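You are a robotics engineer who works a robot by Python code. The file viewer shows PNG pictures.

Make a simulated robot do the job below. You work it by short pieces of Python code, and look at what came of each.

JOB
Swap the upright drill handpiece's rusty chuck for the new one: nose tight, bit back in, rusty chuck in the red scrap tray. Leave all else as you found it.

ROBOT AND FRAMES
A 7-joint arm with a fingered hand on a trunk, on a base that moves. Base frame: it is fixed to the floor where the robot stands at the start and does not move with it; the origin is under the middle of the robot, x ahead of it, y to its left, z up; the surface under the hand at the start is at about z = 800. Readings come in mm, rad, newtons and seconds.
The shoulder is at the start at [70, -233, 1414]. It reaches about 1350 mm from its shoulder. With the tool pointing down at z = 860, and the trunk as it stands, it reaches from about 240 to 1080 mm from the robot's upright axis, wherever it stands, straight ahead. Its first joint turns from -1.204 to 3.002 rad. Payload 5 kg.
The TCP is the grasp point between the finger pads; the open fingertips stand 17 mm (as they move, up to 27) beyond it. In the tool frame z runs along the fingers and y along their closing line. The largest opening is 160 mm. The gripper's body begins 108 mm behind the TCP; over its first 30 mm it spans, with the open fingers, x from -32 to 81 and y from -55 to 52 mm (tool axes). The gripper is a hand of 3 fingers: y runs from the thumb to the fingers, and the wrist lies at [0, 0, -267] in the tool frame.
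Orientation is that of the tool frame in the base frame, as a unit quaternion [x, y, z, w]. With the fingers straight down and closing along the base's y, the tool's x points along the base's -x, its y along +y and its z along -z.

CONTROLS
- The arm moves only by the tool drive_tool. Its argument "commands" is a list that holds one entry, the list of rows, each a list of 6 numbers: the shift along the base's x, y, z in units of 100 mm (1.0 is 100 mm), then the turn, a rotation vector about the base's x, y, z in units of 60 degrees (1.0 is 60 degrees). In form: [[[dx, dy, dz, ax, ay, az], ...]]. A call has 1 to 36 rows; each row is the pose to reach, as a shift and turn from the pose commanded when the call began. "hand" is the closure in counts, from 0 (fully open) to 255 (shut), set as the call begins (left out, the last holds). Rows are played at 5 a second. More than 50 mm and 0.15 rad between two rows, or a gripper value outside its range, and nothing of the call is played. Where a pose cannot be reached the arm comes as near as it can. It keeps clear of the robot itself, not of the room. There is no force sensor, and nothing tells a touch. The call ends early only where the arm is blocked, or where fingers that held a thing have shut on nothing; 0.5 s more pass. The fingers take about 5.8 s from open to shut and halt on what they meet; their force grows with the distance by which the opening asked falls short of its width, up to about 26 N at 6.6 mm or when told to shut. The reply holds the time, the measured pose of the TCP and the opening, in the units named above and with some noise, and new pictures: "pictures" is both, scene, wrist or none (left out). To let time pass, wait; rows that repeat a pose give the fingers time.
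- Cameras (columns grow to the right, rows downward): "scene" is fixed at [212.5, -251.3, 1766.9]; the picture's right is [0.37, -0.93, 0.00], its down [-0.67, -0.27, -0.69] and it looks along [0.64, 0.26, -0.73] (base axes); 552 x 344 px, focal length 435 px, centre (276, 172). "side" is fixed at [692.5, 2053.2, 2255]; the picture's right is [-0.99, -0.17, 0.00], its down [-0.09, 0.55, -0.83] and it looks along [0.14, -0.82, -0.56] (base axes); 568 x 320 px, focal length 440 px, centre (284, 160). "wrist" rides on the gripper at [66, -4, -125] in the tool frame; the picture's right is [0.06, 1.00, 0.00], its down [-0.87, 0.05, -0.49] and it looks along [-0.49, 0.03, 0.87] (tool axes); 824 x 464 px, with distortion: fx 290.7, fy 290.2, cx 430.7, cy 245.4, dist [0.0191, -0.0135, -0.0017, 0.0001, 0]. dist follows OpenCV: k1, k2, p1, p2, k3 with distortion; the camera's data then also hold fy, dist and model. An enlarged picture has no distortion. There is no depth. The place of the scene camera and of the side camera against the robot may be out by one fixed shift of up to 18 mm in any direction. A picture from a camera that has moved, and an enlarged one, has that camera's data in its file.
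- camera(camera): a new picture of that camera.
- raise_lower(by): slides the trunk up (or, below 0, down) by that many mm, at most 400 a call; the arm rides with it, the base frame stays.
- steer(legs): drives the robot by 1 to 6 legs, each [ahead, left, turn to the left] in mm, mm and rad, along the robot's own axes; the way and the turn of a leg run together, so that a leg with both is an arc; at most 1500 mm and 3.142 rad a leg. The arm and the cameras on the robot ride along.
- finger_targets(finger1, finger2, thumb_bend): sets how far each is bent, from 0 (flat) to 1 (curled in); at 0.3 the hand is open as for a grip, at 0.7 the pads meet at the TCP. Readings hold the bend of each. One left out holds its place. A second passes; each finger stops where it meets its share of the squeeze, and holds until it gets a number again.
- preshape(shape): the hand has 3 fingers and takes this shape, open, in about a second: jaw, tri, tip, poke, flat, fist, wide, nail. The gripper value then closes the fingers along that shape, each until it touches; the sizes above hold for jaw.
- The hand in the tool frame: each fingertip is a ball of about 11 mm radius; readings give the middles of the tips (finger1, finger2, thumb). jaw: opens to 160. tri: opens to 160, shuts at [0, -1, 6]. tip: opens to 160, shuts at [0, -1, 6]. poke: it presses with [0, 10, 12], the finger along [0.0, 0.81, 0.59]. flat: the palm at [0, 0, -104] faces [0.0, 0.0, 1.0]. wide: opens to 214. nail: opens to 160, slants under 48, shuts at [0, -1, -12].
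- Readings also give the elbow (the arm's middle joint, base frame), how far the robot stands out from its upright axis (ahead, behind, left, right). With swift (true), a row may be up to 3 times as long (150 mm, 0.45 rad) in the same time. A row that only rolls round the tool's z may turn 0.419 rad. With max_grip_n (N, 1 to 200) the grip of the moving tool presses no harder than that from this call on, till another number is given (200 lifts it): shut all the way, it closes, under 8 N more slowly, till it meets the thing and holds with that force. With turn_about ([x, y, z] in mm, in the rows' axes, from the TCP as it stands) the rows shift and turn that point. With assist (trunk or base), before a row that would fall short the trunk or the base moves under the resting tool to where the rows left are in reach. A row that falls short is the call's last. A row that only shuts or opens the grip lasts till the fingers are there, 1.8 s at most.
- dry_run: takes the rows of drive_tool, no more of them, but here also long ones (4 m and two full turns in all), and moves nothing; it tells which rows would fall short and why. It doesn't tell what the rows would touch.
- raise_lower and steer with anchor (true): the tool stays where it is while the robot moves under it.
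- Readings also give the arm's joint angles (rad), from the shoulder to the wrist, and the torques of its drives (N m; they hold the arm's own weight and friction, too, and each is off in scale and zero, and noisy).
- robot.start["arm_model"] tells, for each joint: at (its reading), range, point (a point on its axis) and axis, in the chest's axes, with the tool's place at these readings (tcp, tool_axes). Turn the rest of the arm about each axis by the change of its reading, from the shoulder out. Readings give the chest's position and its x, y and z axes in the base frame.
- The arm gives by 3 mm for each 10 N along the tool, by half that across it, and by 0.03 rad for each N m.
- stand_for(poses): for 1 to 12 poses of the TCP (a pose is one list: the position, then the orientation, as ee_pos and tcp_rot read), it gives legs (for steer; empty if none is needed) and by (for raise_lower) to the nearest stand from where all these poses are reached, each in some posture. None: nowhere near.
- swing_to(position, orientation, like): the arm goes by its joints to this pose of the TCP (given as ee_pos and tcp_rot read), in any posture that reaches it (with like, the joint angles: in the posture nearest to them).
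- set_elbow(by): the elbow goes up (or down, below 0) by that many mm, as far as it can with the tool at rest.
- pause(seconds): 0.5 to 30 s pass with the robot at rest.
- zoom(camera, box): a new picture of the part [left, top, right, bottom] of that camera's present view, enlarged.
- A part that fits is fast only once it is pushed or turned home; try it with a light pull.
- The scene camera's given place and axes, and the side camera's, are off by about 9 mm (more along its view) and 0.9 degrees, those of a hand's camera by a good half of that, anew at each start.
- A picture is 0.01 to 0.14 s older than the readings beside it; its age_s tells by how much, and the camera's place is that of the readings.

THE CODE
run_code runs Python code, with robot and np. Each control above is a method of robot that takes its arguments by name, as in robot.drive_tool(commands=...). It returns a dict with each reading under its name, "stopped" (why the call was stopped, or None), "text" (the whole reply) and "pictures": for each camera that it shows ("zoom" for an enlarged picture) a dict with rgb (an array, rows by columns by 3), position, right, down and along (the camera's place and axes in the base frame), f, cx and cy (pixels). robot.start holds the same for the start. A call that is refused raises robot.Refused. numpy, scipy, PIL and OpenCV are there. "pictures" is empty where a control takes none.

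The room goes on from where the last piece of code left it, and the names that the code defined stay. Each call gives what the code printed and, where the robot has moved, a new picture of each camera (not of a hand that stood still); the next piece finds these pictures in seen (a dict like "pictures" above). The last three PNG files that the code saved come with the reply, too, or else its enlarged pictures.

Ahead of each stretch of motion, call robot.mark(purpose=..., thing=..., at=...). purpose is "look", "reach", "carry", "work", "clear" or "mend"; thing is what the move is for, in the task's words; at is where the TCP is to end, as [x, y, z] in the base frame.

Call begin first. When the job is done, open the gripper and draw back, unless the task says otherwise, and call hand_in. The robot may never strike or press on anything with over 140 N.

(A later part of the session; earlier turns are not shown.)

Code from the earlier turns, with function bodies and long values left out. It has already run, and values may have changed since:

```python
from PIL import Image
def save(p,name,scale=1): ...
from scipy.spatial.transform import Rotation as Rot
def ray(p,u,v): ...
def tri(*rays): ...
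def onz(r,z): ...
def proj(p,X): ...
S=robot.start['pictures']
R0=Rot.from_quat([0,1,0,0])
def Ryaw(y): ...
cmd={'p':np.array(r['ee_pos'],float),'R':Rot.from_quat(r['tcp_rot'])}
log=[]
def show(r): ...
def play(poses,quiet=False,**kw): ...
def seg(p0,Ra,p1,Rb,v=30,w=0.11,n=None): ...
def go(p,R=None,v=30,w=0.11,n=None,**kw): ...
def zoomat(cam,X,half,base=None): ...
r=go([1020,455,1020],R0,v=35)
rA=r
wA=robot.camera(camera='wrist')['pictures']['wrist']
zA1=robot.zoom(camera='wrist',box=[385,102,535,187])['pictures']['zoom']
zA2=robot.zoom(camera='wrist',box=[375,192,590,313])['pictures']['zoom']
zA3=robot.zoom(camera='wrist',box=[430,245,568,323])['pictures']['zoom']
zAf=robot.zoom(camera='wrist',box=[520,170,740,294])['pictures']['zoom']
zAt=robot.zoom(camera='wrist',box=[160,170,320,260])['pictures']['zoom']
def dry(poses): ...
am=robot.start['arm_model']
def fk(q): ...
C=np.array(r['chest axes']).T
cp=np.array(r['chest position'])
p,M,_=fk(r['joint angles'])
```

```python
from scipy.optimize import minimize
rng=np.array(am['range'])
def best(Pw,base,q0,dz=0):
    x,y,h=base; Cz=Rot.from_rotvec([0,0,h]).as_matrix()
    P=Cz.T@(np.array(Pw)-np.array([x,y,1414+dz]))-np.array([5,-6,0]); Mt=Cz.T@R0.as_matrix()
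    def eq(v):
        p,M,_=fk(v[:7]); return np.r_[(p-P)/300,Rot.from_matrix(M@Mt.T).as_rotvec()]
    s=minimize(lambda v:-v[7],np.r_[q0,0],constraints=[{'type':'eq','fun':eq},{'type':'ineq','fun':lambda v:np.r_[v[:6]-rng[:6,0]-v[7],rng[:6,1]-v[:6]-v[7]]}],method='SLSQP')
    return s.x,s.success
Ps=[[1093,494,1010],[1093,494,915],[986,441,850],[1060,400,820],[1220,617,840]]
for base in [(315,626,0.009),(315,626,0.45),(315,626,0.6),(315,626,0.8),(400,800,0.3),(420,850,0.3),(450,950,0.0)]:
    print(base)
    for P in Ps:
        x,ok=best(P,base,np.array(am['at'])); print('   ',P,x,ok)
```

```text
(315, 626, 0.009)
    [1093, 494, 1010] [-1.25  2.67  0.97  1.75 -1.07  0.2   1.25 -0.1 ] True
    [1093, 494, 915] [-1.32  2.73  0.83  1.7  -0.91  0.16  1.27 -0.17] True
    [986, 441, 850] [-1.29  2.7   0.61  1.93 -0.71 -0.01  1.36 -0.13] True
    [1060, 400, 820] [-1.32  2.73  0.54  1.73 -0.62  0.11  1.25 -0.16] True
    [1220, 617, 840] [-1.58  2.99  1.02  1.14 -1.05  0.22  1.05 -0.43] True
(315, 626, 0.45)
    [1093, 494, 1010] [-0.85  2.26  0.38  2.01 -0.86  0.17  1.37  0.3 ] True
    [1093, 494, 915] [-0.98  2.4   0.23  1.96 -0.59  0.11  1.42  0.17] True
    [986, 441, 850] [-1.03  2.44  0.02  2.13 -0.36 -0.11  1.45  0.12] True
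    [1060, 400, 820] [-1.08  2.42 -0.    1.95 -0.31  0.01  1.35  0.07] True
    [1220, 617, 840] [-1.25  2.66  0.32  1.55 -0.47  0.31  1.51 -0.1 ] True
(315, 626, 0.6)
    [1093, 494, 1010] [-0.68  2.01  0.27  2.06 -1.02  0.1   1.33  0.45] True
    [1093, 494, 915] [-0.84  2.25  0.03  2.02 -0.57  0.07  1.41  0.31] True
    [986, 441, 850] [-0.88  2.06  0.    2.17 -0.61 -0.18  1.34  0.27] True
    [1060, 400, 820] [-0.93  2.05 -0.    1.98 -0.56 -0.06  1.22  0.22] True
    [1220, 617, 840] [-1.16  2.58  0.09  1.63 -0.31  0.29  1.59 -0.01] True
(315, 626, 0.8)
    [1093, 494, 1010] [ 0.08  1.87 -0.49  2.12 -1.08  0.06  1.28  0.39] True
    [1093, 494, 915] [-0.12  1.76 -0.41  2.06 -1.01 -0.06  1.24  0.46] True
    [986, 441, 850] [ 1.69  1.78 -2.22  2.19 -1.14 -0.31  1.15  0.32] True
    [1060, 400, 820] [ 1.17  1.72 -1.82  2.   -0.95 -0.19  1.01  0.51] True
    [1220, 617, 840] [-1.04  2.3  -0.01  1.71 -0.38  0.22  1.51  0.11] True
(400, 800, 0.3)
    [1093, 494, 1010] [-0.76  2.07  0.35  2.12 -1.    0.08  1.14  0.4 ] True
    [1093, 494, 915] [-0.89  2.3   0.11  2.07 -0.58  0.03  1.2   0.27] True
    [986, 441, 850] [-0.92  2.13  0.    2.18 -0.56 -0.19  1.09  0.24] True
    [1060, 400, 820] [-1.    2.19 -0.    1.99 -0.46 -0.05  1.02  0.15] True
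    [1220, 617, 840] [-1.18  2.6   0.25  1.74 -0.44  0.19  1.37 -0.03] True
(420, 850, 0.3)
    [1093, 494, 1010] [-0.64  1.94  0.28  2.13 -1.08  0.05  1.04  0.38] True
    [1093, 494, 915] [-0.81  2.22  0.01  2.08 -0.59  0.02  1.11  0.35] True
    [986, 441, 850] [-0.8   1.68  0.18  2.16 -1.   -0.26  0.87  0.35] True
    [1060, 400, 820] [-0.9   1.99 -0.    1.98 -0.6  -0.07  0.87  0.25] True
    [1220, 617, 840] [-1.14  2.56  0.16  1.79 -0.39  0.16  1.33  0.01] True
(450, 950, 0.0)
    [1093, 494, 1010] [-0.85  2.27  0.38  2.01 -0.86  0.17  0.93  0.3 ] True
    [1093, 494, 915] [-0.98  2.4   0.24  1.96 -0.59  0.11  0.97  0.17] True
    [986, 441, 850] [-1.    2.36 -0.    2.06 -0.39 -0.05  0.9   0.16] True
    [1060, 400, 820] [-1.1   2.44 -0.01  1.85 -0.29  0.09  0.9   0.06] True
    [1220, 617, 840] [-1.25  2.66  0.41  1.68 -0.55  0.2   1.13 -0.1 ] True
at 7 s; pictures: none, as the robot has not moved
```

```python
for base,dz in [((315,626,0.009),0),((315,626,0.009),130)]:
    print('other',base,dz)
    for P in [[1017,447,1025]]+Ps:
        x,ok=best(P,base,np.array([1.99,0.58,-2.23,1.97,-1.05,0.15,1.3]),dz); print('   ',P,x,ok)
for base,dz in [((315,626,0.9),0),((315,626,1.05),0),((420,780,0.7),0),((420,780,0.7),-100),((420,780,0.55),-150),((315,626,0.8),-150),((315,626,0.009),-300)]:
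    print(base,dz)
    for P in Ps:
        x,ok=best(P,base,np.array(am['at']),dz); print('   ',P,x,ok)
```

```text
other (315, 626, 0.009) 0
    [1017, 447, 1025] [ 1.95  0.61 -2.19  1.97 -1.09  0.14  1.31  0.38] True
    [1093, 494, 1010] [ 1.89  0.47 -2.17  1.75 -1.07  0.2   1.25  0.39] True
    [1093, 494, 915] [ 1.73  0.47 -2.15  1.69 -1.05  0.09  1.21  0.42] True
    [986, 441, 850] [ 1.63  0.63 -2.14  1.9  -1.04 -0.11  1.24  0.42] True
    [1060, 400, 820] [ 1.58  0.63 -2.12  1.69 -1.02 -0.05  1.06  0.44] True
    [1220, 617, 840] [ 1.57  0.15 -2.14  1.14 -1.04  0.23  1.06  0.42] True
other (315, 626, 0.009) 130
    [1017, 447, 1025] [ 1.71  0.6  -2.15  1.87 -1.05 -0.03  1.24  0.41] True
    [1093, 494, 1010] [ 1.68  0.47 -2.14  1.66 -1.04  0.06  1.19  0.43] True
    [1093, 494, 915] [ 1.52  0.45 -2.11  1.55 -1.01 -0.03  1.11  0.46] True
    [986, 441, 850] [ 1.39  0.6  -2.08  1.73 -0.98 -0.23  1.11  0.48] True
    [1060, 400, 820] [ 1.35  0.59 -2.06  1.51 -0.96 -0.14  0.93  0.51] True
    [1220, 617, 840] [ 1.37  0.09 -2.1   0.91 -1.01  0.16  0.94  0.46] True
(315, 626, 0.9) 0
    [1093, 494, 1010] [ 0.54  1.91 -0.95  2.14 -1.09  0.05  1.25  0.37] True
    [1093, 494, 915] [ 0.63  1.79 -1.17  2.07 -1.03 -0.08  1.2   0.44] True
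    [986, 441, 850] [-0.84  2.28 -0.73  2.23  0.12 -0.2   1.39  0.29] True
    [1060, 400, 820] [ 1.39  1.86 -2.04  2.01 -0.96 -0.2   0.97  0.5 ] True
    [1220, 617, 840] [-0.93  2.08 -0.02  1.73 -0.55  0.16  1.4   0.22] True
(315, 626, 1.05) 0
    [1093, 494, 1010] [ 0.94  2.05 -1.38  2.16 -1.11  0.04  1.19  0.36] True
    [1093, 494, 915] [ 1.12  1.96 -1.67  2.09 -1.04 -0.09  1.14  0.43] True
    [986, 441, 850] [-0.87  2.23 -0.95  2.23  0.34 -0.21  1.36  0.28] True
    [1060, 400, 820] [-0.68  2.09 -1.01  2.04  0.17 -0.06  1.31  0.47] True
    [1220, 617, 840] [-0.42  1.8  -0.39  1.75 -0.74  0.09  1.27  0.73] True
(420, 780, 0.7) 0
    [1093, 494, 1010] [ 0.96  1.91 -1.28  2.27 -1.23 -0.03  1.08  0.24] True
    [1093, 494, 915] [ 1.22  1.83 -1.68  2.2  -1.15 -0.18  1.02  0.32] True
    [986, 441, 850] [-0.93  2.3  -0.81  2.29  0.29 -0.28  1.11  0.22] True
    [1060, 400, 820] [-0.75  2.14 -0.8   2.11  0.06 -0.13  1.07  0.41] True
    [1220, 617, 840] [-0.87  2.02 -0.    1.93 -0.62  0.    1.26  0.28] True
(420, 780, 0.7) -100
    [1093, 494, 1010] [ 0.78  2.03 -0.95  2.31 -1.27  0.16  1.11  0.2 ] True
    [1093, 494, 915] [ 0.95  1.92 -1.26  2.28 -1.23 -0.02  1.08  0.24] True
    [986, 441, 850] [-0.74  2.45 -1.02  2.4   0.34 -0.17  1.08  0.11] True
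    [1060, 400, 820] [-0.48  2.27 -0.99  2.21  0.02 -0.03  1.06  0.3 ] True
    [1220, 617, 840] [-0.5   1.87 -0.04  2.   -0.95  0.03  1.21  0.51] True
(420, 780, 0.55) -150
    [1093, 494, 1010] [ 0.29  2.   -0.39  2.29 -1.24  0.27  1.16  0.23] True
    [1093, 494, 915] [ 0.27  1.86 -0.5   2.27 -1.22  0.08  1.15  0.24] True
    [986, 441, 850] [ 2.9   0.83 -3.92  2.43 -0.36 -0.07  1.12 -1.35] True
    [1060, 400, 820] [ 0.93  1.86 -1.33  2.22 -1.17 -0.08  0.91  0.3 ] True
    [1220, 617, 840] [-0.72  2.14  0.17  1.99 -0.84  0.15  1.29  0.43] True
(315, 626, 0.8) -150
    [1093, 494, 1010] [ 0.18  2.09 -0.42  2.16 -1.11  0.31  1.3   0.35] True
    [1093, 494, 915] [ 0.13  1.94 -0.47  2.15 -1.1   0.14  1.29  0.37] True
    [986, 441, 850] [ 1.1   1.86 -1.38  2.34 -1.29 -0.08  1.28  0.18] True
    [1060, 400, 820] [ 0.75  1.87 -1.2   2.14 -1.1  -0.03  1.11  0.37] True
    [1220, 617, 840] [-0.71  2.12  0.09  1.81 -0.81  0.26  1.37  0.44] True
(315, 626, 0.009) -300
    [1093, 494, 1010] [-1.04  2.62  1.29  1.68 -1.52  0.45  1.11 -0.05] True
    [1093, 494, 915] [-1.18  2.59  1.31  1.73 -1.47  0.33  1.16 -0.03] True
    [986, 441, 850] [-1.05  2.47  1.07  2.06 -1.24  0.28  1.34  0.1 ] True
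    [1060, 400, 820] [-1.07  2.49  0.96  1.88 -1.18  0.29  1.17  0.08] True
    [1220, 617, 840] [-1.45  2.89  1.54  1.2  -1.61  0.11  0.96 -0.33] True
at 7 s; pictures: none, as the robot has not moved
```

```python
robot.mark(purpose='reach',thing='bit in the drill handpiece',at=[1017,447,1025])
r=robot.steer(legs=[[0,0,0.88]],anchor=True); print(r['text']); rB=r
cmd['p']=np.array(r['ee_pos'],float); cmd['R']=Rot.from_quat(r['tcp_rot'])
print(dry([(cmd['p'],cmd['R'])]))
print(dry([([1093,494,1000],R0),([1093,494,945],R0),([1093,494,1020],R0),([986,441,1000],R0),([986,441,850],R0),([1013,484,835],R0),([1013,484,1000],R0),([1220,617,1000],R0),([1220,617,850],R0)]))
zB1=robot.zoom(camera='wrist',box=[375,97,545,192])['pictures']['zoom']; save(zB1,'a.png')
zB2=robot.zoom(camera='wrist',box=[375,192,590,313])['pictures']['zoom']; save(zB2,'b.png')
```

```text
time_s: 11.5
ee_pos: [1017.2, 443.5, 1024.3]
tcp_rot: [0.003, 1.0, 0.003, 0.0]
grip_width: 159.9
shape: jaw
bend: [0.3, 0.3, 0.3]
fingertips: [[15.3, 90.0, 6.4], [-15.1, 90.0, 5.9], [0.4, -92.3, 4.8]]
joint angles: [-0.843, 1.813, 0.656, 2.22, -1.312, 0.0, 1.342]
joint torques: [24.66, 27.01, 16.93, 0.57, 0.02, 0.29, -0.03]
elbow: [878.8, 57.0, 1498.6]
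trunk travel left (down, up): [-805.0, 135.0]
robot x, y, heading: [311.1, 626.4, 0.517]
stands out: [595.0, 280.0, 280.0, 876.0]
chest position: [321.9, 620.2, 1412.8]
chest axes: [[0.8686, 0.4954, -0.0025], [-0.4954, 0.8686, 0.0059], [0.0051, -0.0039, 1.0]]
cut short: leg 1
every row is in reach
fingertips at the last pose, as now bent (base frame): [[1003.0, 533.0, 1019.0], [1033.0, 533.0, 1019.0], [1017.0, 351.0, 1019.0]]
would fall short: row 9 (row 9: joint 1, 2 at its end (1 is at the shoulder); short by 19.0 mm and 0.0 rad; another posture of the arm reaches the last pose; with assist the robot looks for a place from which the rows are in reach)
fingertips at the last pose, as now bent (base frame): [[1205.0, 706.0, 844.0], [1235.0, 706.0, 844.0], [1220.0, 524.0, 845.0]]
at 11 s; pictures: scene, wrist, side, a.png, b.png
```

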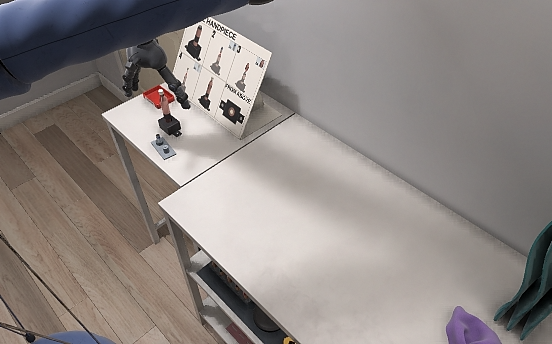

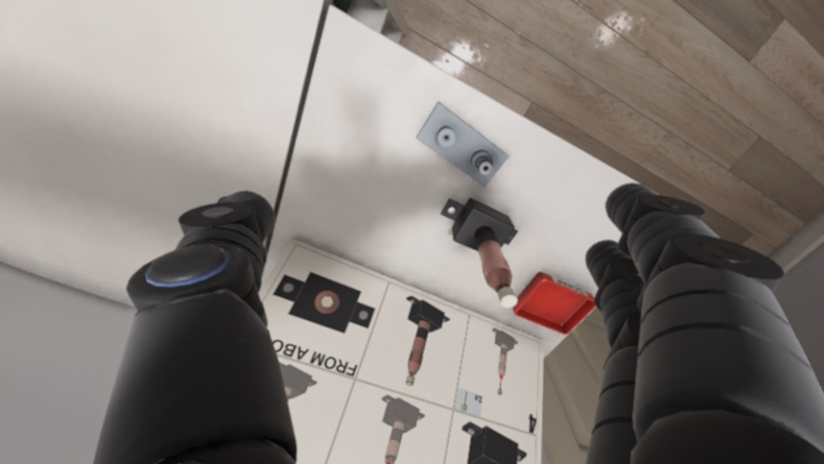

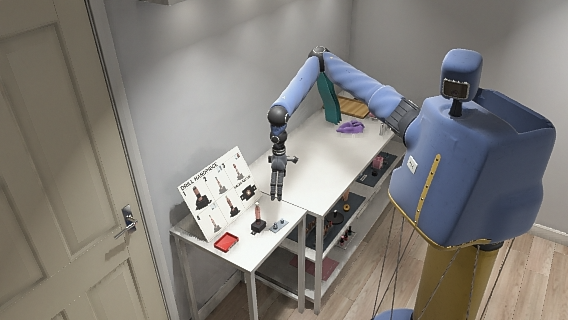

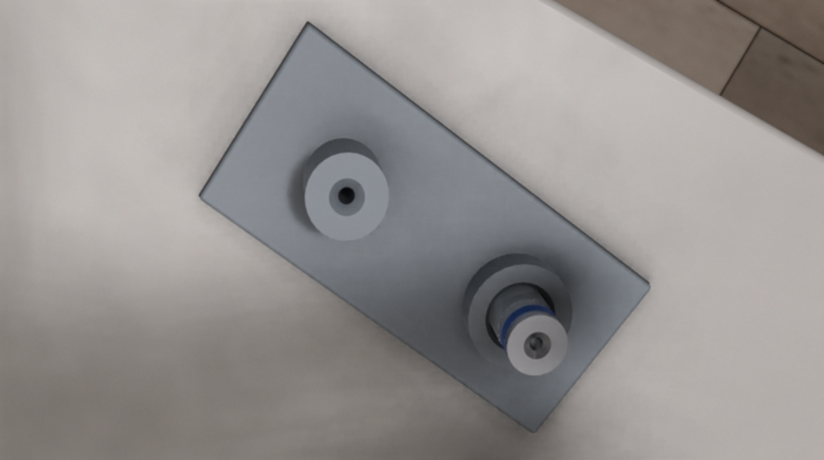

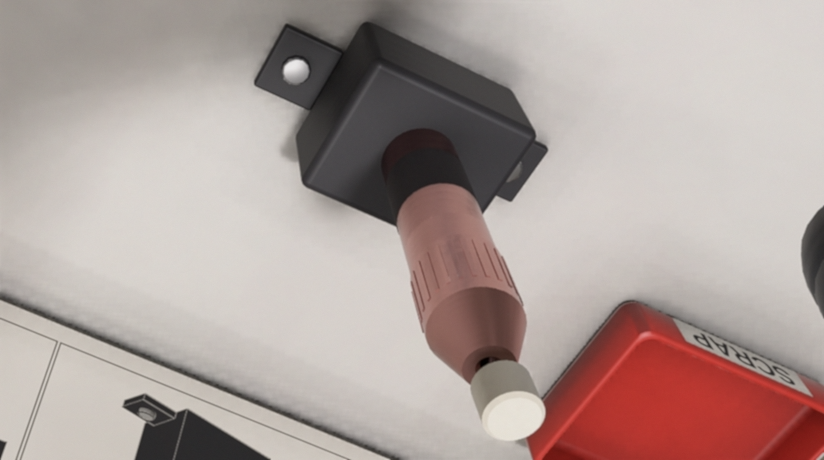

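```python
wB=seen['wrist']
for uv in [(539,273),(595,302),(566,335),(515,314)]: print(onz(ray(wB,*uv),817))
print('post',onz(ray(zB1,346.5,196.5),825),'chuck',onz(ray(zB1,537.5,344.5),840),'bit',onz(ray(zB2,513.5,416),952))
print('post',onz(ray(zA1,325,194),825),'chuck',onz(ray(zA1,536,361.5),840),'bit',onz(ray(zA2,494,416),952))
for P in [[1205,600,840],[1215,605,840],[1195,595,840]]:
    print(P,dry([([1093,494,1000],R0),([P[0],P[1],980],R0),(P,R0)]))
```

```text
[1175.18  605.02  817.  ]
[1222.54  699.88  817.  ]
[1291.93  676.59  817.  ]
[1252.05  586.8   817.  ]
post [1002.86  461.42  825.  ] chuck [1028.84  504.68  840.  ] bit [1115.29  519.09  952.  ]
post [1002.24  460.85  825.  ] chuck [1028.15  503.91  840.  ] bit [1113.88  518.12  952.  ]
[1205, 600, 840] would fall short: row 3 (row 3: joint 1, 2 at its end (1 is at the shoulder); short by 18.0 mm and 0.0 rad; another posture of the arm reaches the last pose; with assist the robot looks for a place from which the rows are in reach)
fingertips at the last pose, as now bent (base frame): [[1190.0, 689.0, 834.0], [1220.0, 689.0, 834.0], [1205.0, 507.0, 835.0]]
[1215, 605, 840] would fall short: row 3 (row 3: joint 1, 2 at its end (1 is at the shoulder); short by 25.0 mm and 0.0 rad; another posture of the arm reaches the last pose; with assist the robot looks for a place from which the rows are in reach)
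fingertips at the last pose, as now bent (base frame): [[1200.0, 694.0, 834.0], [1230.0, 694.0, 834.0], [1215.0, 512.0, 835.0]]
[1195, 595, 840] would fall short: row 3 (row 3: joint 1, 2 at its end (1 is at the shoulder); short by 11.0 mm and 0.0 rad; another posture of the arm reaches the last pose; with assist the robot looks for a place from which the rows are in reach)
fingertips at the last pose, as now bent (base frame): [[1180.0, 684.0, 834.0], [1210.0, 684.0, 834.0], [1195.0, 502.0, 835.0]]
at 11 s; pictures: scene, wrist, side
```

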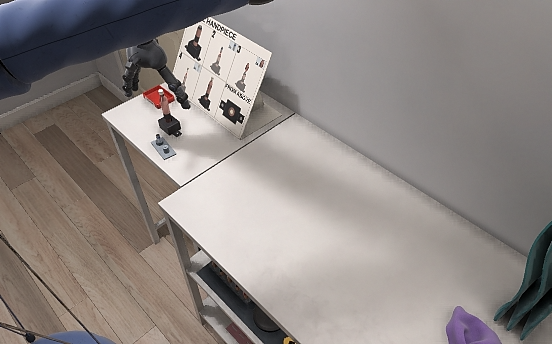

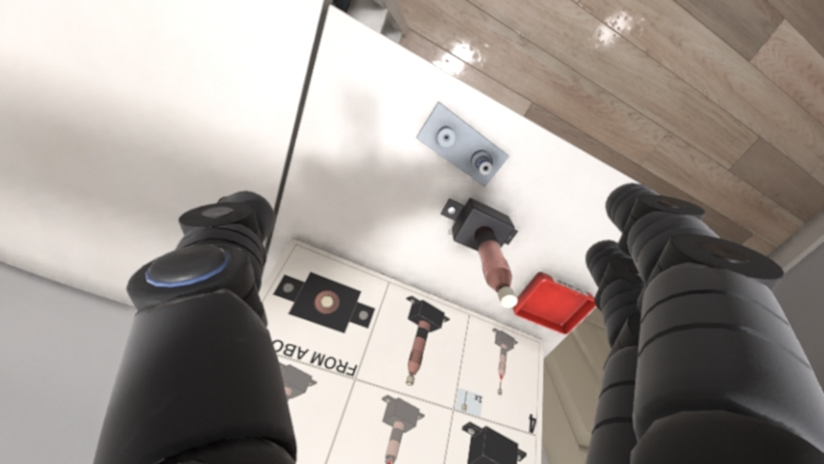

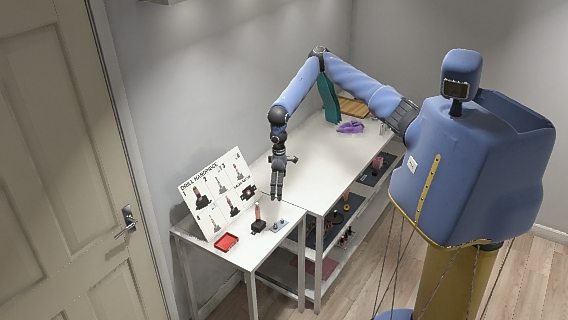

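```python
for d in [np.array([95,72,0])]:
    seq=[[1115,519,1000],[1115,519,945],[1115,519,1010],[1003,461,990],[1003,461,845],[1029,505,835],[1029,505,990],[1115,519,990],[1115,519,910],[1115,519,990],[1235,642,960],[1235,642,835],[1235,642,960],[1115,519,990],[1080,410,950],[1080,410,818]]
    print(dry([(np.array(P)-d,R0) for P in seq]))
    for P in seq[1:]:
        print(P,best(P,(311+d[0],626+d[1],0.517),np.array(r['joint angles']))[0])
```

```text
every row is in reach
fingertips at the last pose, as now bent (base frame): [[970.0, 427.0, 812.0], [1000.0, 427.0, 812.0], [985.0, 245.0, 813.0]]
[1115, 519, 945] [-0.79  2.06  0.22  2.15 -0.86 -0.03  1.34  0.36]
[1115, 519, 1010] [-0.73  1.91  0.41  2.19 -1.14  0.02  1.32  0.33]
[1003, 461, 990] [-1.13  1.56  0.94  2.4  -1.44 -0.14  1.33  0.02]
[1003, 461, 845] [-0.9   1.94  0.07  2.26 -0.73 -0.3   1.26  0.25]
[1029, 505, 835] [-1.02  2.26  0.    2.22 -0.43 -0.24  1.41  0.14]
[1029, 505, 990] [-0.91  1.73  0.65  2.36 -1.31 -0.11  1.4   0.15]
[1115, 519, 990] [-0.8   1.9   0.45  2.18 -1.13 -0.01  1.32  0.34]
[1115, 519, 910] [-0.84  2.26  0.04  2.13 -0.57 -0.03  1.39  0.31]
[1115, 519, 990] [-0.8   1.9   0.45  2.18 -1.13 -0.01  1.32  0.34]
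[1235, 642, 960] [-0.97  2.38  0.34  1.88 -0.71  0.2   1.45  0.19]
[1235, 642, 835] [-1.15  2.56  0.16  1.79 -0.37  0.16  1.55  0.  ]
[1235, 642, 960] [-0.97  2.38  0.34  1.88 -0.71  0.2   1.45  0.19]
[1115, 519, 990] [-0.8   1.9   0.45  2.18 -1.13 -0.01  1.32  0.34]
[1080, 410, 950] [-1.06  1.53  0.81  2.18 -1.37 -0.15  1.07  0.09]
[1080, 410, 818] [-0.89  1.95  0.    2.07 -0.64 -0.17  1.11  0.26]
at 11 s; pictures: scene, wrist, side
```

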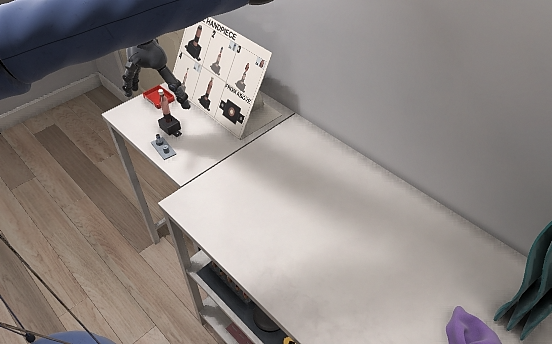

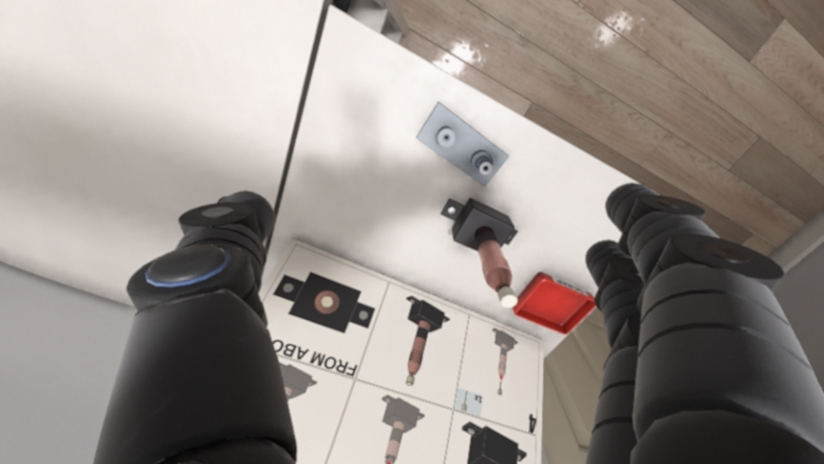

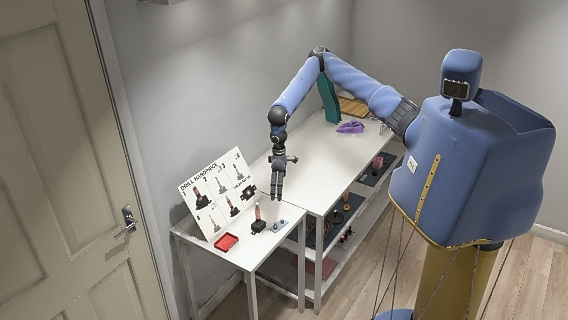

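```python
d=np.array([72,108,0])
t=dry([(np.array(P)-d,R0) for P in seq]); print(t)
for P in [[1003,461,980],[1029,505,835],[1235,642,835],[1115,519,910]]:
    print(P,best(P,(311+d[0],626+d[1],0.517),np.array(r['joint angles']))[0])
if t.startswith('every'):
    h=0.517; leg=[float(d[0]*np.cos(h)+d[1]*np.sin(h)),float(-d[0]*np.sin(h)+d[1]*np.cos(h)),0]
    robot.mark(purpose='reach',thing='bit in the drill handpiece',at=[1089,551,1024])
    r=robot.steer(legs=[leg]); print(r['text']); rC=r
    cmd['p']=np.array(r['ee_pos'],float); cmd['R']=Rot.from_quat(r['tcp_rot'])
    wC=robot.camera(camera='wrist')['pictures']['wrist']
    zC1=zoomat('wrist',[1015,483,820],52,wC); save(zC1,'a.png')
    zC2=zoomat('wrist',[1115,519,890],62,wC); save(zC2,'b.png')
```

```text
every row is in reach
fingertips at the last pose, as now bent (base frame): [[993.0, 391.0, 812.0], [1023.0, 391.0, 812.0], [1008.0, 209.0, 813.0]]
[1003, 461, 980] [-1.14  1.49  0.96  2.33 -1.46 -0.15  1.19  0.01]
[1029, 505, 835] [-0.95  2.13  0.    2.17 -0.53 -0.2   1.29  0.2 ]
[1235, 642, 835] [-1.14  2.55  0.09  1.75 -0.32  0.2   1.51  0.01]
[1115, 519, 910] [-0.8   2.2  -0.    2.08 -0.6   0.01  1.3   0.35]
time_s: 13.5
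ee_pos: [1087.4, 551.4, 1023.7]
tcp_rot: [0.003, 1.0, 0.002, 0.0]
grip_width: 159.9
shape: jaw
bend: [0.3, 0.3, 0.3]
fingertips: [[15.3, 90.0, 6.4], [-15.1, 90.0, 5.9], [0.4, -92.3, 4.8]]
joint angles: [-0.843, 1.812, 0.656, 2.222, -1.312, 0.0, 1.342]
joint torques: [25.27, 26.97, 17.18, 1.27, 0.05, 0.12, -0.04]
elbow: [947.7, 164.7, 1498.2]
trunk travel left (down, up): [-805.0, 135.0]
robot x, y, heading: [388.3, 736.2, 0.514]
stands out: [595.0, 280.0, 280.0, 876.0]
chest position: [391.2, 728.3, 1413.3]
chest axes: [[0.8688, 0.4951, -0.0026], [-0.4951, 0.8688, 0.0058], [0.0052, -0.0038, 1.0]]
at 13 s; pictures: scene, wrist, side, a.png, b.png
```

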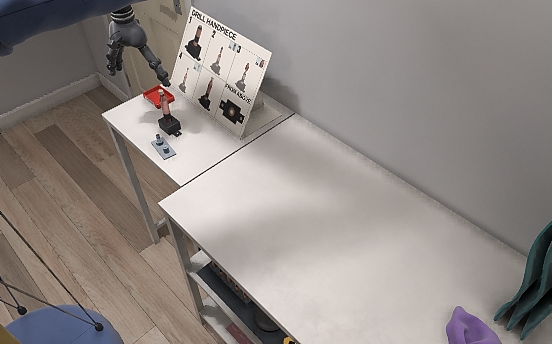

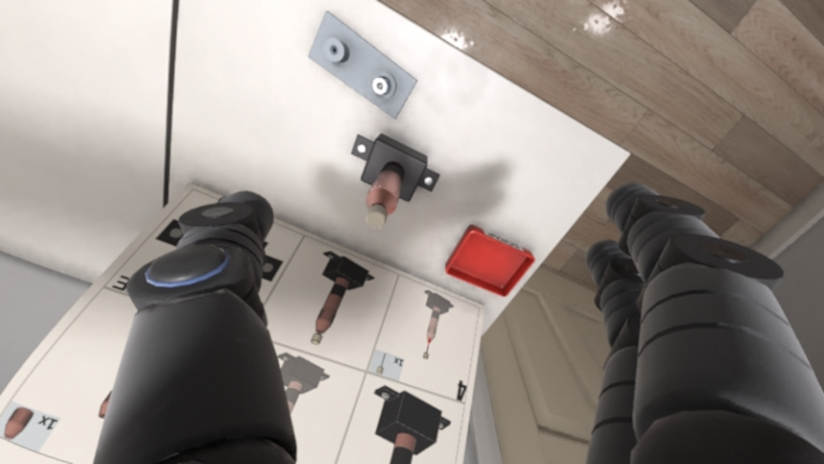

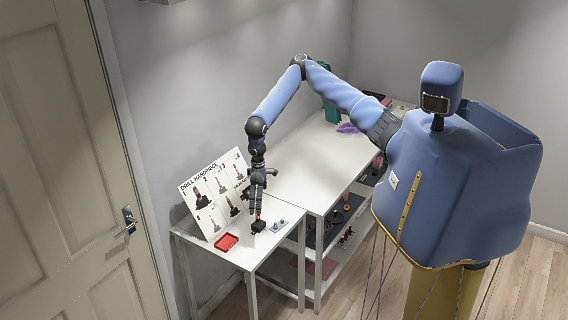

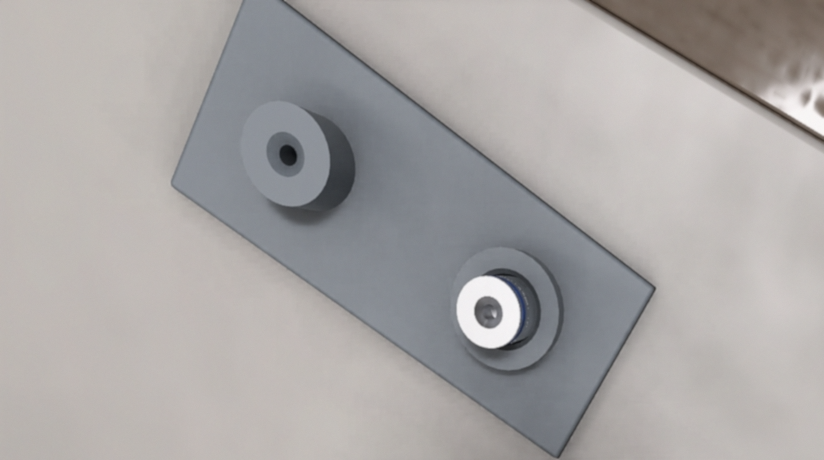

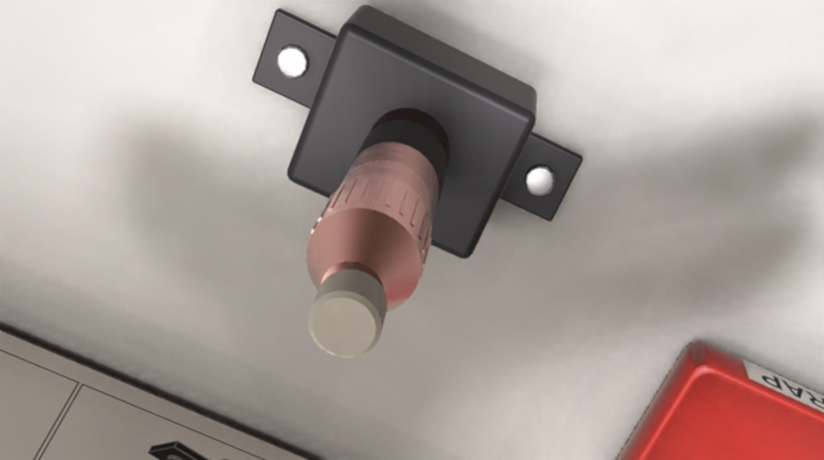

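```python
obs={'post':[(zA1,325,194),(zB1,346.5,196.5),(zC1,285.5,154)],
'chuck':[(zA1,536,361.5),(zB1,537.5,344.5),(zC1,488.5,312.5)],
'bit':[(zA2,494,416),(zB2,513.5,416),(zC2,342.5,324.5)],
'pl1':[(zA1,161,191),(zB1,199,196),(zC1,171,184)],
'pl2':[(zA1,663,299),(zB1,650,287),(zC1,655,289)],
'pl3':[(zB1,535,433),(zC1,558,458)],
'ear1':[(zA2,243,85),(zB2,254,83),(zC2,252,81)],
'ear2':[(zA2,276,26),(zB2,287,25),(zC2,278,9)],
'ear3':[(zA2,535,152),(zB2,547,148),(zC2,582,157)]}
for k,o in obs.items(): print(k,tri(*[ray(*x) for x in o]))
from PIL import ImageDraw
def circ(c,rad,n=48): 
    a=np.linspace(0,2*np.pi,n); return np.array(c)+rad*np.c_[np.cos(a),np.sin(a),0*a]
def sph(p,c,rad,n=48):
    d=np.array(c)-p['position'];L=np.linalg.norm(d);d/=L;e1=np.cross(d,[0,1,0]);e1/=np.linalg.norm(e1);e2=np.cross(d,e1)
    a=np.linspace(0,2*np.pi,n); rr=rad*np.sqrt(1-(rad/L)**2)
    return np.array(c)-d*rad*rad/L+rr*(np.outer(np.cos(a),e1)+np.outer(np.sin(a),e2))
def overlay(p,curves,name,scale=1.5,gamma=1.0):
    a=(255*(p['rgb']/255.)**gamma).astype(np.uint8)
    im=Image.fromarray(a).resize((int(a.shape[1]*scale),int(a.shape[0]*scale)),Image.LANCZOS);D=ImageDraw.Draw(im)
    for c in curves:
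        for X in c:
            u,v=(proj(p,X)+0.5)*scale-0.5; D.ellipse([u-1,v-1,u+1,v+1],fill=(0,255,0))
    im.save(name)
def tipsW(r): return np.array(r['ee_pos'])+Rot.from_quat(r['tcp_rot']).apply(np.array(r['fingertips']))
T=tipsW(rA)
overlay(zAf,[sph(zAf,t,11) for t in T[:2]],'a.png',gamma=0.6)
overlay(zAt,[sph(zAt,T[2],12)],'b.png',gamma=0.6)
for z in (zA1,zA2,zA3,zAf,zAt,wA): print(z['position'],z['along']*1000,z['f'],z['cx'],z['cy'])
```

```text
post (array([1002.3 ,  460.45,  830.26]), [0.8830617305969947, 0.6835575817230659, 1.3701555767185511])
chuck (array([1028.16,  503.12,  843.91]), [0.9615868525273512, 0.8031055310715257, 1.4937065906859874])
bit (array([1107.85,  514.79,  961.15]), [1.1886115326449516, 0.6701239103291674, 1.5608798766594163])
pl1 (array([1007.84,  428.04,  806.56]), [1.02567195560084, 0.7164920746249552, 1.493984962300076])
pl2 (array([1022.53,  535.71,  806.02]), [0.8746542643507536, 0.79347468125194, 1.1885049248779715])
pl3 (array([1059.59,  513.41,  808.52]), [1.0003821047538575, 1.0003821047538224])
ear1 (array([1098.91,  462.13,  805.84]), [0.8513082958625849, 0.9545487007995227, 1.6668756183548206])
ear2 (array([1077.51,  471.43,  805.67]), [0.9597745064043337, 0.8161877419149771, 1.43537032587509])
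ear3 (array([1117.36,  565.69,  806.16]), [0.9217754259852112, 0.7832100722270412, 1.3236897381133854])
[ 951.   443.  1149.2] [ 489.6   33.7 -871.3] 1582.6 253.3 777.0
[ 951.   443.  1149.2] [ 489.6   33.7 -871.3] 1103.9 216.4 202.6
[ 951.   443.  1149.2] [ 489.6   33.7 -871.3] 1710.5 11.4 2.1
[ 951.   443.  1149.2] [ 489.6   33.7 -871.3] 1075.8 -322.9 278.2
[ 951.   443.  1149.2] [ 489.6   33.7 -871.3] 1485.1 1380.8 383.6
[ 951.   443.  1149.2] [ 489.6   33.7 -871.3] 290.7 430.7 245.4
at 13 s; pictures: a.png, b.png
```

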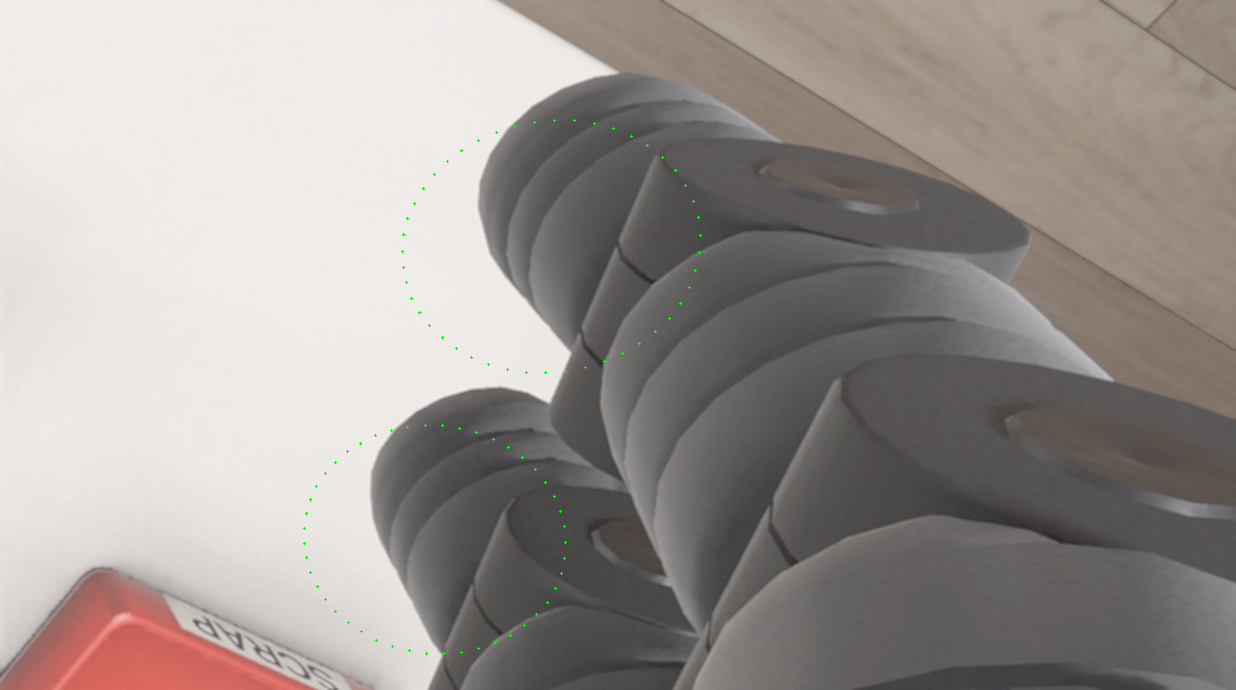

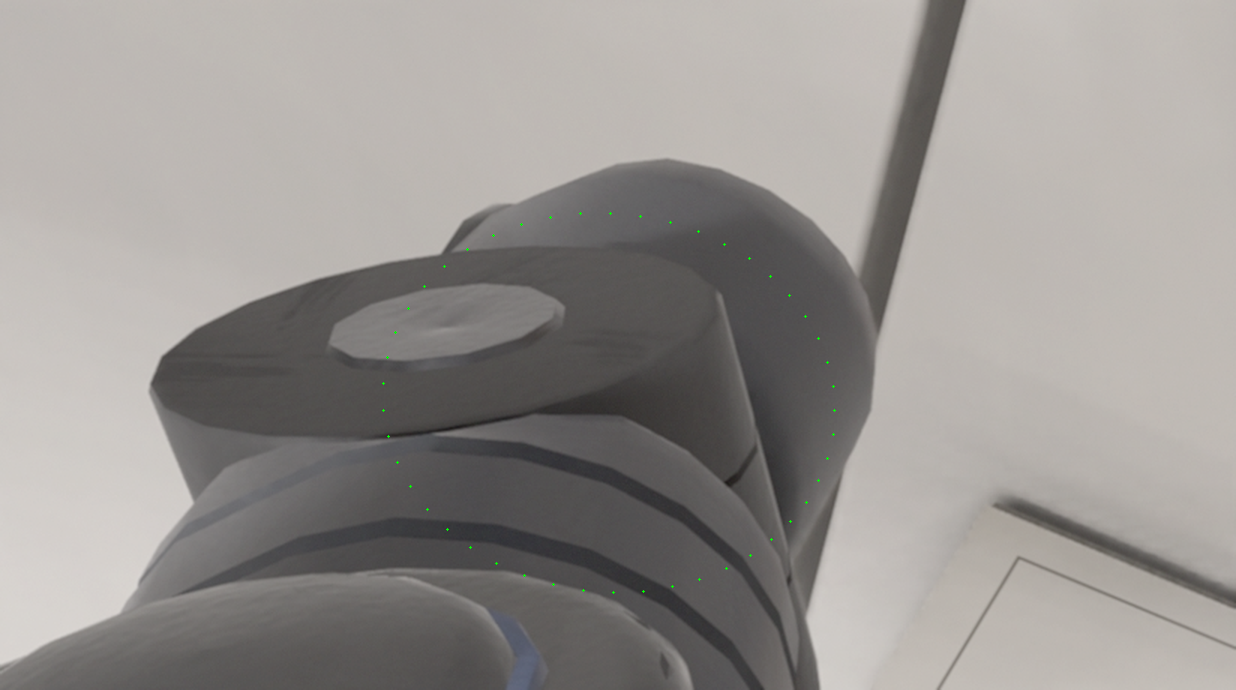

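```python
def cnt(w): return int(round(255*(1-w/160)))
robot.mark(purpose='reach',thing='bit',at=[1111,508,960])
r=go([1111,508,990],R0,n=17,hand=cnt(36)); rD=r
wD=robot.camera(camera='wrist')['pictures']['wrist']
zD=robot.zoom(camera='wrist',box=[315,150,565,290])['pictures']['zoom']
T=tipsW(rD); overlay(zD,[sph(zD,t,rr) for t,rr in zip(T,(11,11,12))],'a.png',gamma=0.6)
zD1=zoomat('wrist',[1015,483,820],52,wD)
sD=zoomat('scene',[1093,494,965],29,S['scene']); save(sD,'b.png',2)
save(zD1,'c.png')
```

```text
t 17.8 stop None ee [1110.7, 507.0, 989.8] cmd [1111.  508.  990.] yaw -0.000 zaxis 0.002 0.000 w 36.3
  tips [[15.4, 28.0, 6.1], [-14.7, 28.3, 5.1], [0.1, -29.7, 5.5]] q [-0.731, 1.782, 0.457, 2.143, -1.248, -0.028, 1.208] tau [24.22, 30.84, 17.31, 1.34, -0.15, 0.28, -0.12]
at 18 s; pictures: scene, wrist, side, a.png, b.png, c.png
```

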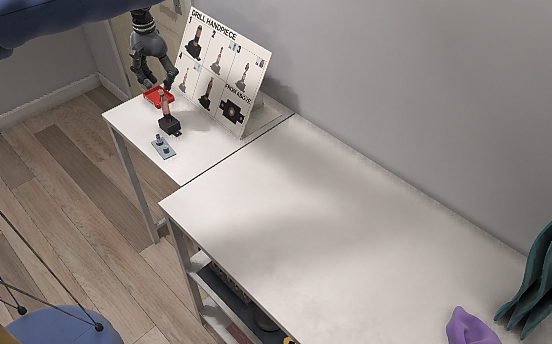

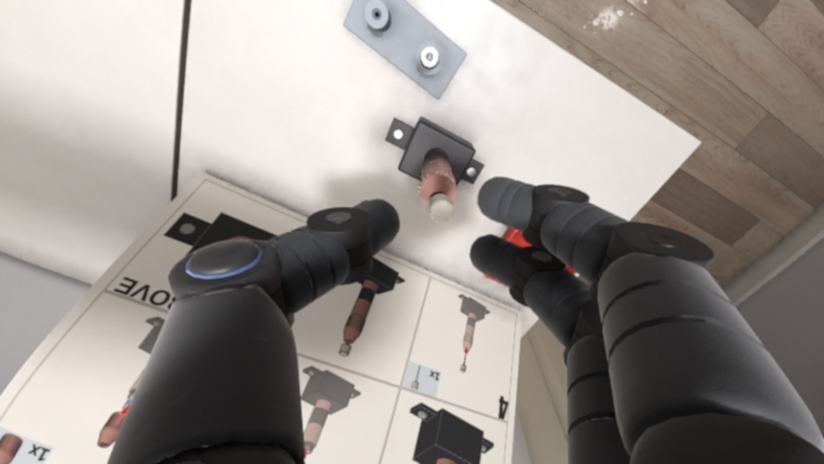

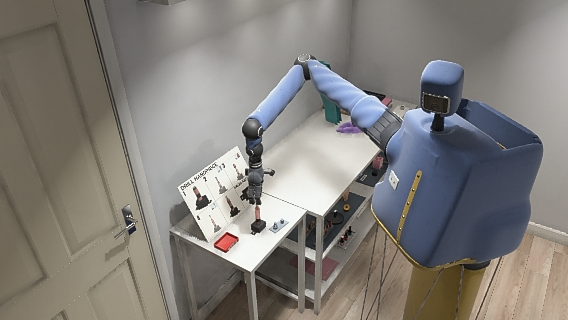

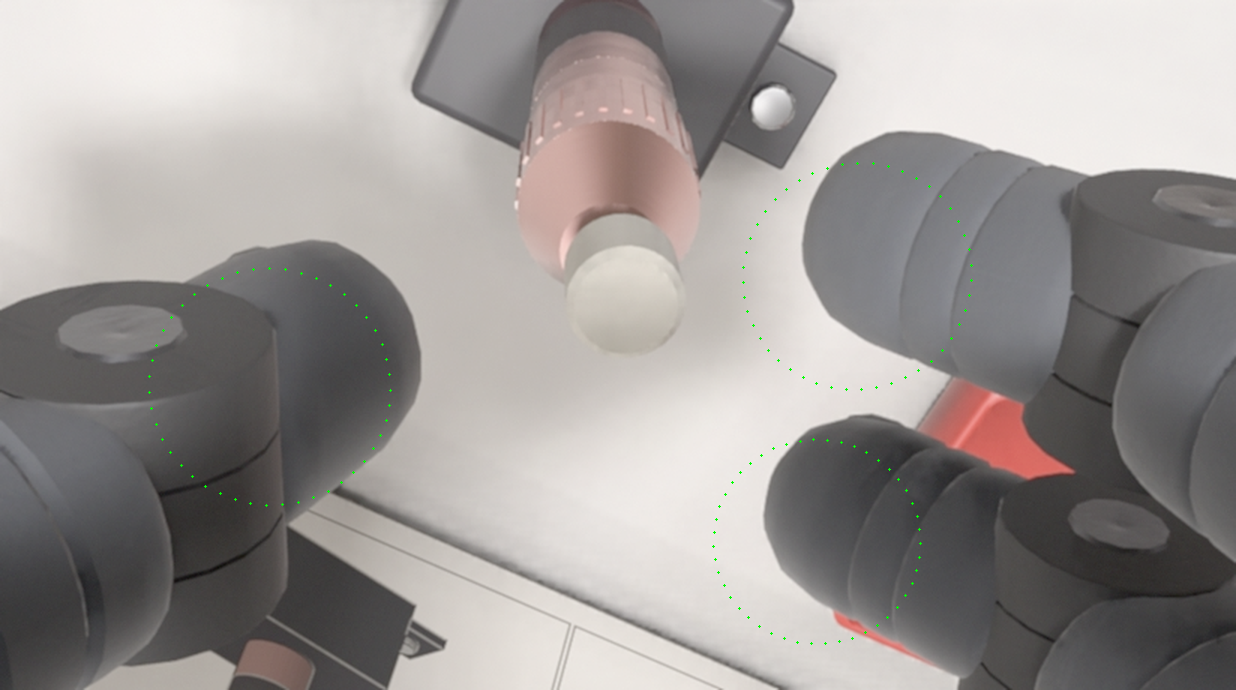

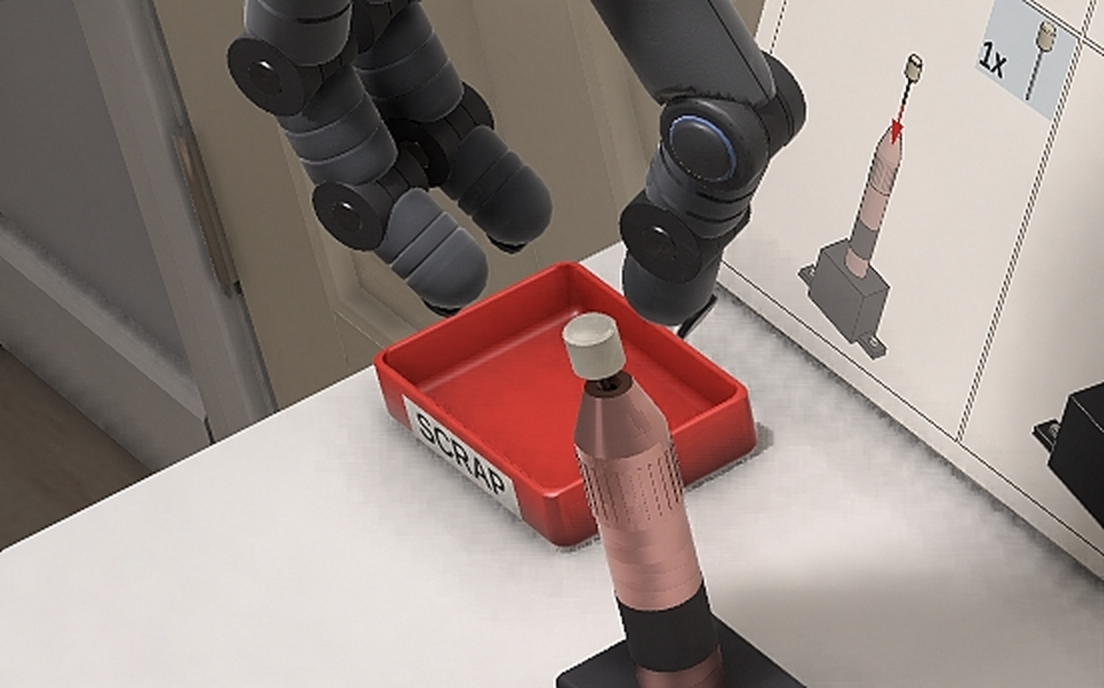

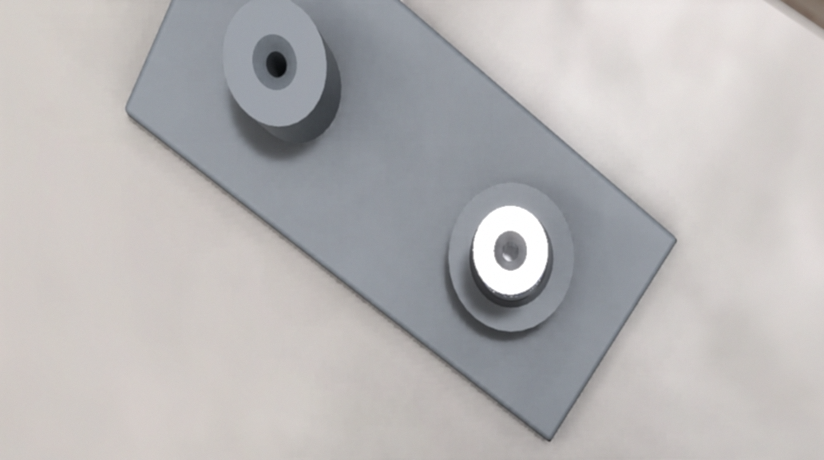

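```python
from scipy.optimize import least_squares
def s15(u,v): return ((u+0.5)/1.5-0.5,(v+0.5)/1.5-0.5)
obs['post'].append((zD1,274.5,62)); obs['chuck'].append((zD1,510.5,250.5)); obs['pl1'].append((zD1,125,109)); obs['pl2'].append((zD1,677,240)); obs['pl3'].append((zD1,550,441))
obs['bit'].append((zD,)+s15(626.5,303)); obs['ear3'].append((zD,)+s15(836,74))
sil=[(zD,rD,0,[(803,243),(815,190),(850,150),(900,131),(820,305),(850,330)]),
(zD,rD,1,[(764,515),(775,468),(820,423),(865,414),(785,575),(820,603)]),
(zD,rD,2,[(315,240),(360,254),(400,293),(420,350),(412,400),(385,445)]),
(zAf,rA,0,[(479,195),(490,152),(530,112),(580,82),(625,72),(490,245)]),
(zAf,rA,1,[(371,490),(385,440),(420,410),(460,393),(500,387),(380,535)]),
(zAt,rA,2,[(665,158),(720,170),(770,193),(820,230),(860,280),(876,345),(871,408)])]
def CM(p): return np.c_[p['right'],p['down'],p['along']]
cal=np.zeros(6)
def fix(p,c=None,e=None):
    c=cal if c is None else c
    M=CM(p); pos=p['position']+M@c[:3]; M2=M@Rot.from_rotvec(c[3:]).as_matrix()
    if e is not None:
        tcp=p['position']+141.4*p['along']; E=Rot.from_rotvec(e[3:]).as_matrix()
        pos=tcp+E@(pos-tcp)+e[:3]; M2=E@M2
    q=dict(p); q['position']=pos; q['right'],q['down'],q['along']=M2.T; return q
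def vkey(p): return tuple(np.round(p['position'],1))
def bundle(verbose=True):
    global cal,PT,VE
    names=list(obs); views=sorted({vkey(o[0]) for k in names for o in obs[k]})
    X0=[tri(*[ray(fix(o[0]),o[1],o[2]) for o in obs[k]])[0] for k in names]
    x0=np.r_[cal,10.5,11.5,np.ravel(X0),np.zeros(6*len(views))]
    def res(x):
        c=x[:6];X=x[8:8+3*len(names)].reshape(-1,3);E=x[8+3*len(names):].reshape(-1,6);out=list(c[:3]/3.5)+list(c[3:]/0.006)+[(x[6]-10.5)/1,(x[7]-11.5)/1,(x[7]-x[6]-1)/0.5]
        out+=list((E/np.array([.35,.35,.35,.002,.002,.002])).ravel())
        cache={}
        for k,P in zip(names,X):
            for p,u,v in obs[k]:
                if id(p) not in cache: cache[id(p)]=fix(p,c,E[views.index(vkey(p))])
                out+=list((proj(cache[id(p)],P)-[u,v])/1.5)
        for p,rr,i,pts in sil:
            q=fix(p,c);T=tipsW(rr)[i]
            for uv in pts:
                o,d=ray(q,*s15(*uv)); out.append((np.linalg.norm(np.cross(T-o,d))-x[6 if i<2 else 7])/0.8)
        return np.array(out)
    s=least_squares(res,x0,x_scale='jac'); cal=s.x[:6]
    PT=dict(zip(names,s.x[8:8+3*len(names)].reshape(-1,3))); VE=dict(zip(views,s.x[8+3*len(names):].reshape(-1,6)))
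    cov=np.linalg.inv(s.jac.T@s.jac); sd=np.sqrt(np.diag(cov))
    print('cal',cal[:3],cal[3:]*1000,'rad',s.x[6:8],'cost',s.cost,'n',len(s.fun)-len(s.x),'sd',sd[:3],sd[3:6]*1000)
    if verbose:
        for i,k in enumerate(names): print(k,PT[k],sd[8+3*i:11+3*i])
        for k in VE: print(np.array(k),VE[k][:3],VE[k][3:]*1000)
bundle()
B=PT['bit']; q=fix(zD,None,VE[vkey(zD)])
cs=[circ(B-[0,0,1],7),circ(B-[0,0,14],7),circ(B-[0,0,40],13),circ(B-[0,0,66],13)]
overlay(q,cs,'a.png',gamma=0.7)
overlay(fix(zA3,None,VE[vkey(zA3)]),cs+[circ(B-[0,0,19],6)],'b.png')
```

```text
cal [-3.68  2.29  2.22] [-7.7  -5.31  6.36] rad [10.33 11.52] cost 12.133168215200602 n 77 sd [0.72 0.71 0.7 ] [4.7  3.87 2.52]
post [1008.03  456.4   829.88] [0.98 0.77 1.66]
chuck [1034.09  498.82  843.85] [0.9  0.72 1.57]
bit [1113.02  509.97  961.39] [0.67 0.44 1.24]
pl1 [1013.44  423.94  806.29] [1.11 0.88 1.9 ]
pl2 [1028.92  531.33  806.46] [1.06 0.87 1.92]
pl3 [1065.73  508.74  807.28] [1.08 0.86 2.14]
ear1 [1104.7   457.22  806.46] [1.28 0.92 2.35]
ear2 [1083.38  466.7   806.13] [1.21 0.9  2.28]
ear3 [1124.09  560.53  806.79] [1.28 1.   2.6 ]
[ 950.6  440.2 1148.9] [ 0.03 -0.22 -0.03] [-1.16 -0.19 -0.45]
[ 951.   443.  1149.2] [ 0.34 -0.03  0.29] [ 0.61 -1.44 -0.27]
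[1021.6  547.8 1149.2] [-0.28  0.19 -0.15] [ 0.21  0.83 -0.51]
[1043.9  504.1 1115.7] [-0.09  0.07 -0.1 ] [ 0.98  0.04 -0.53]
at 18 s; pictures: a.png, b.png
```

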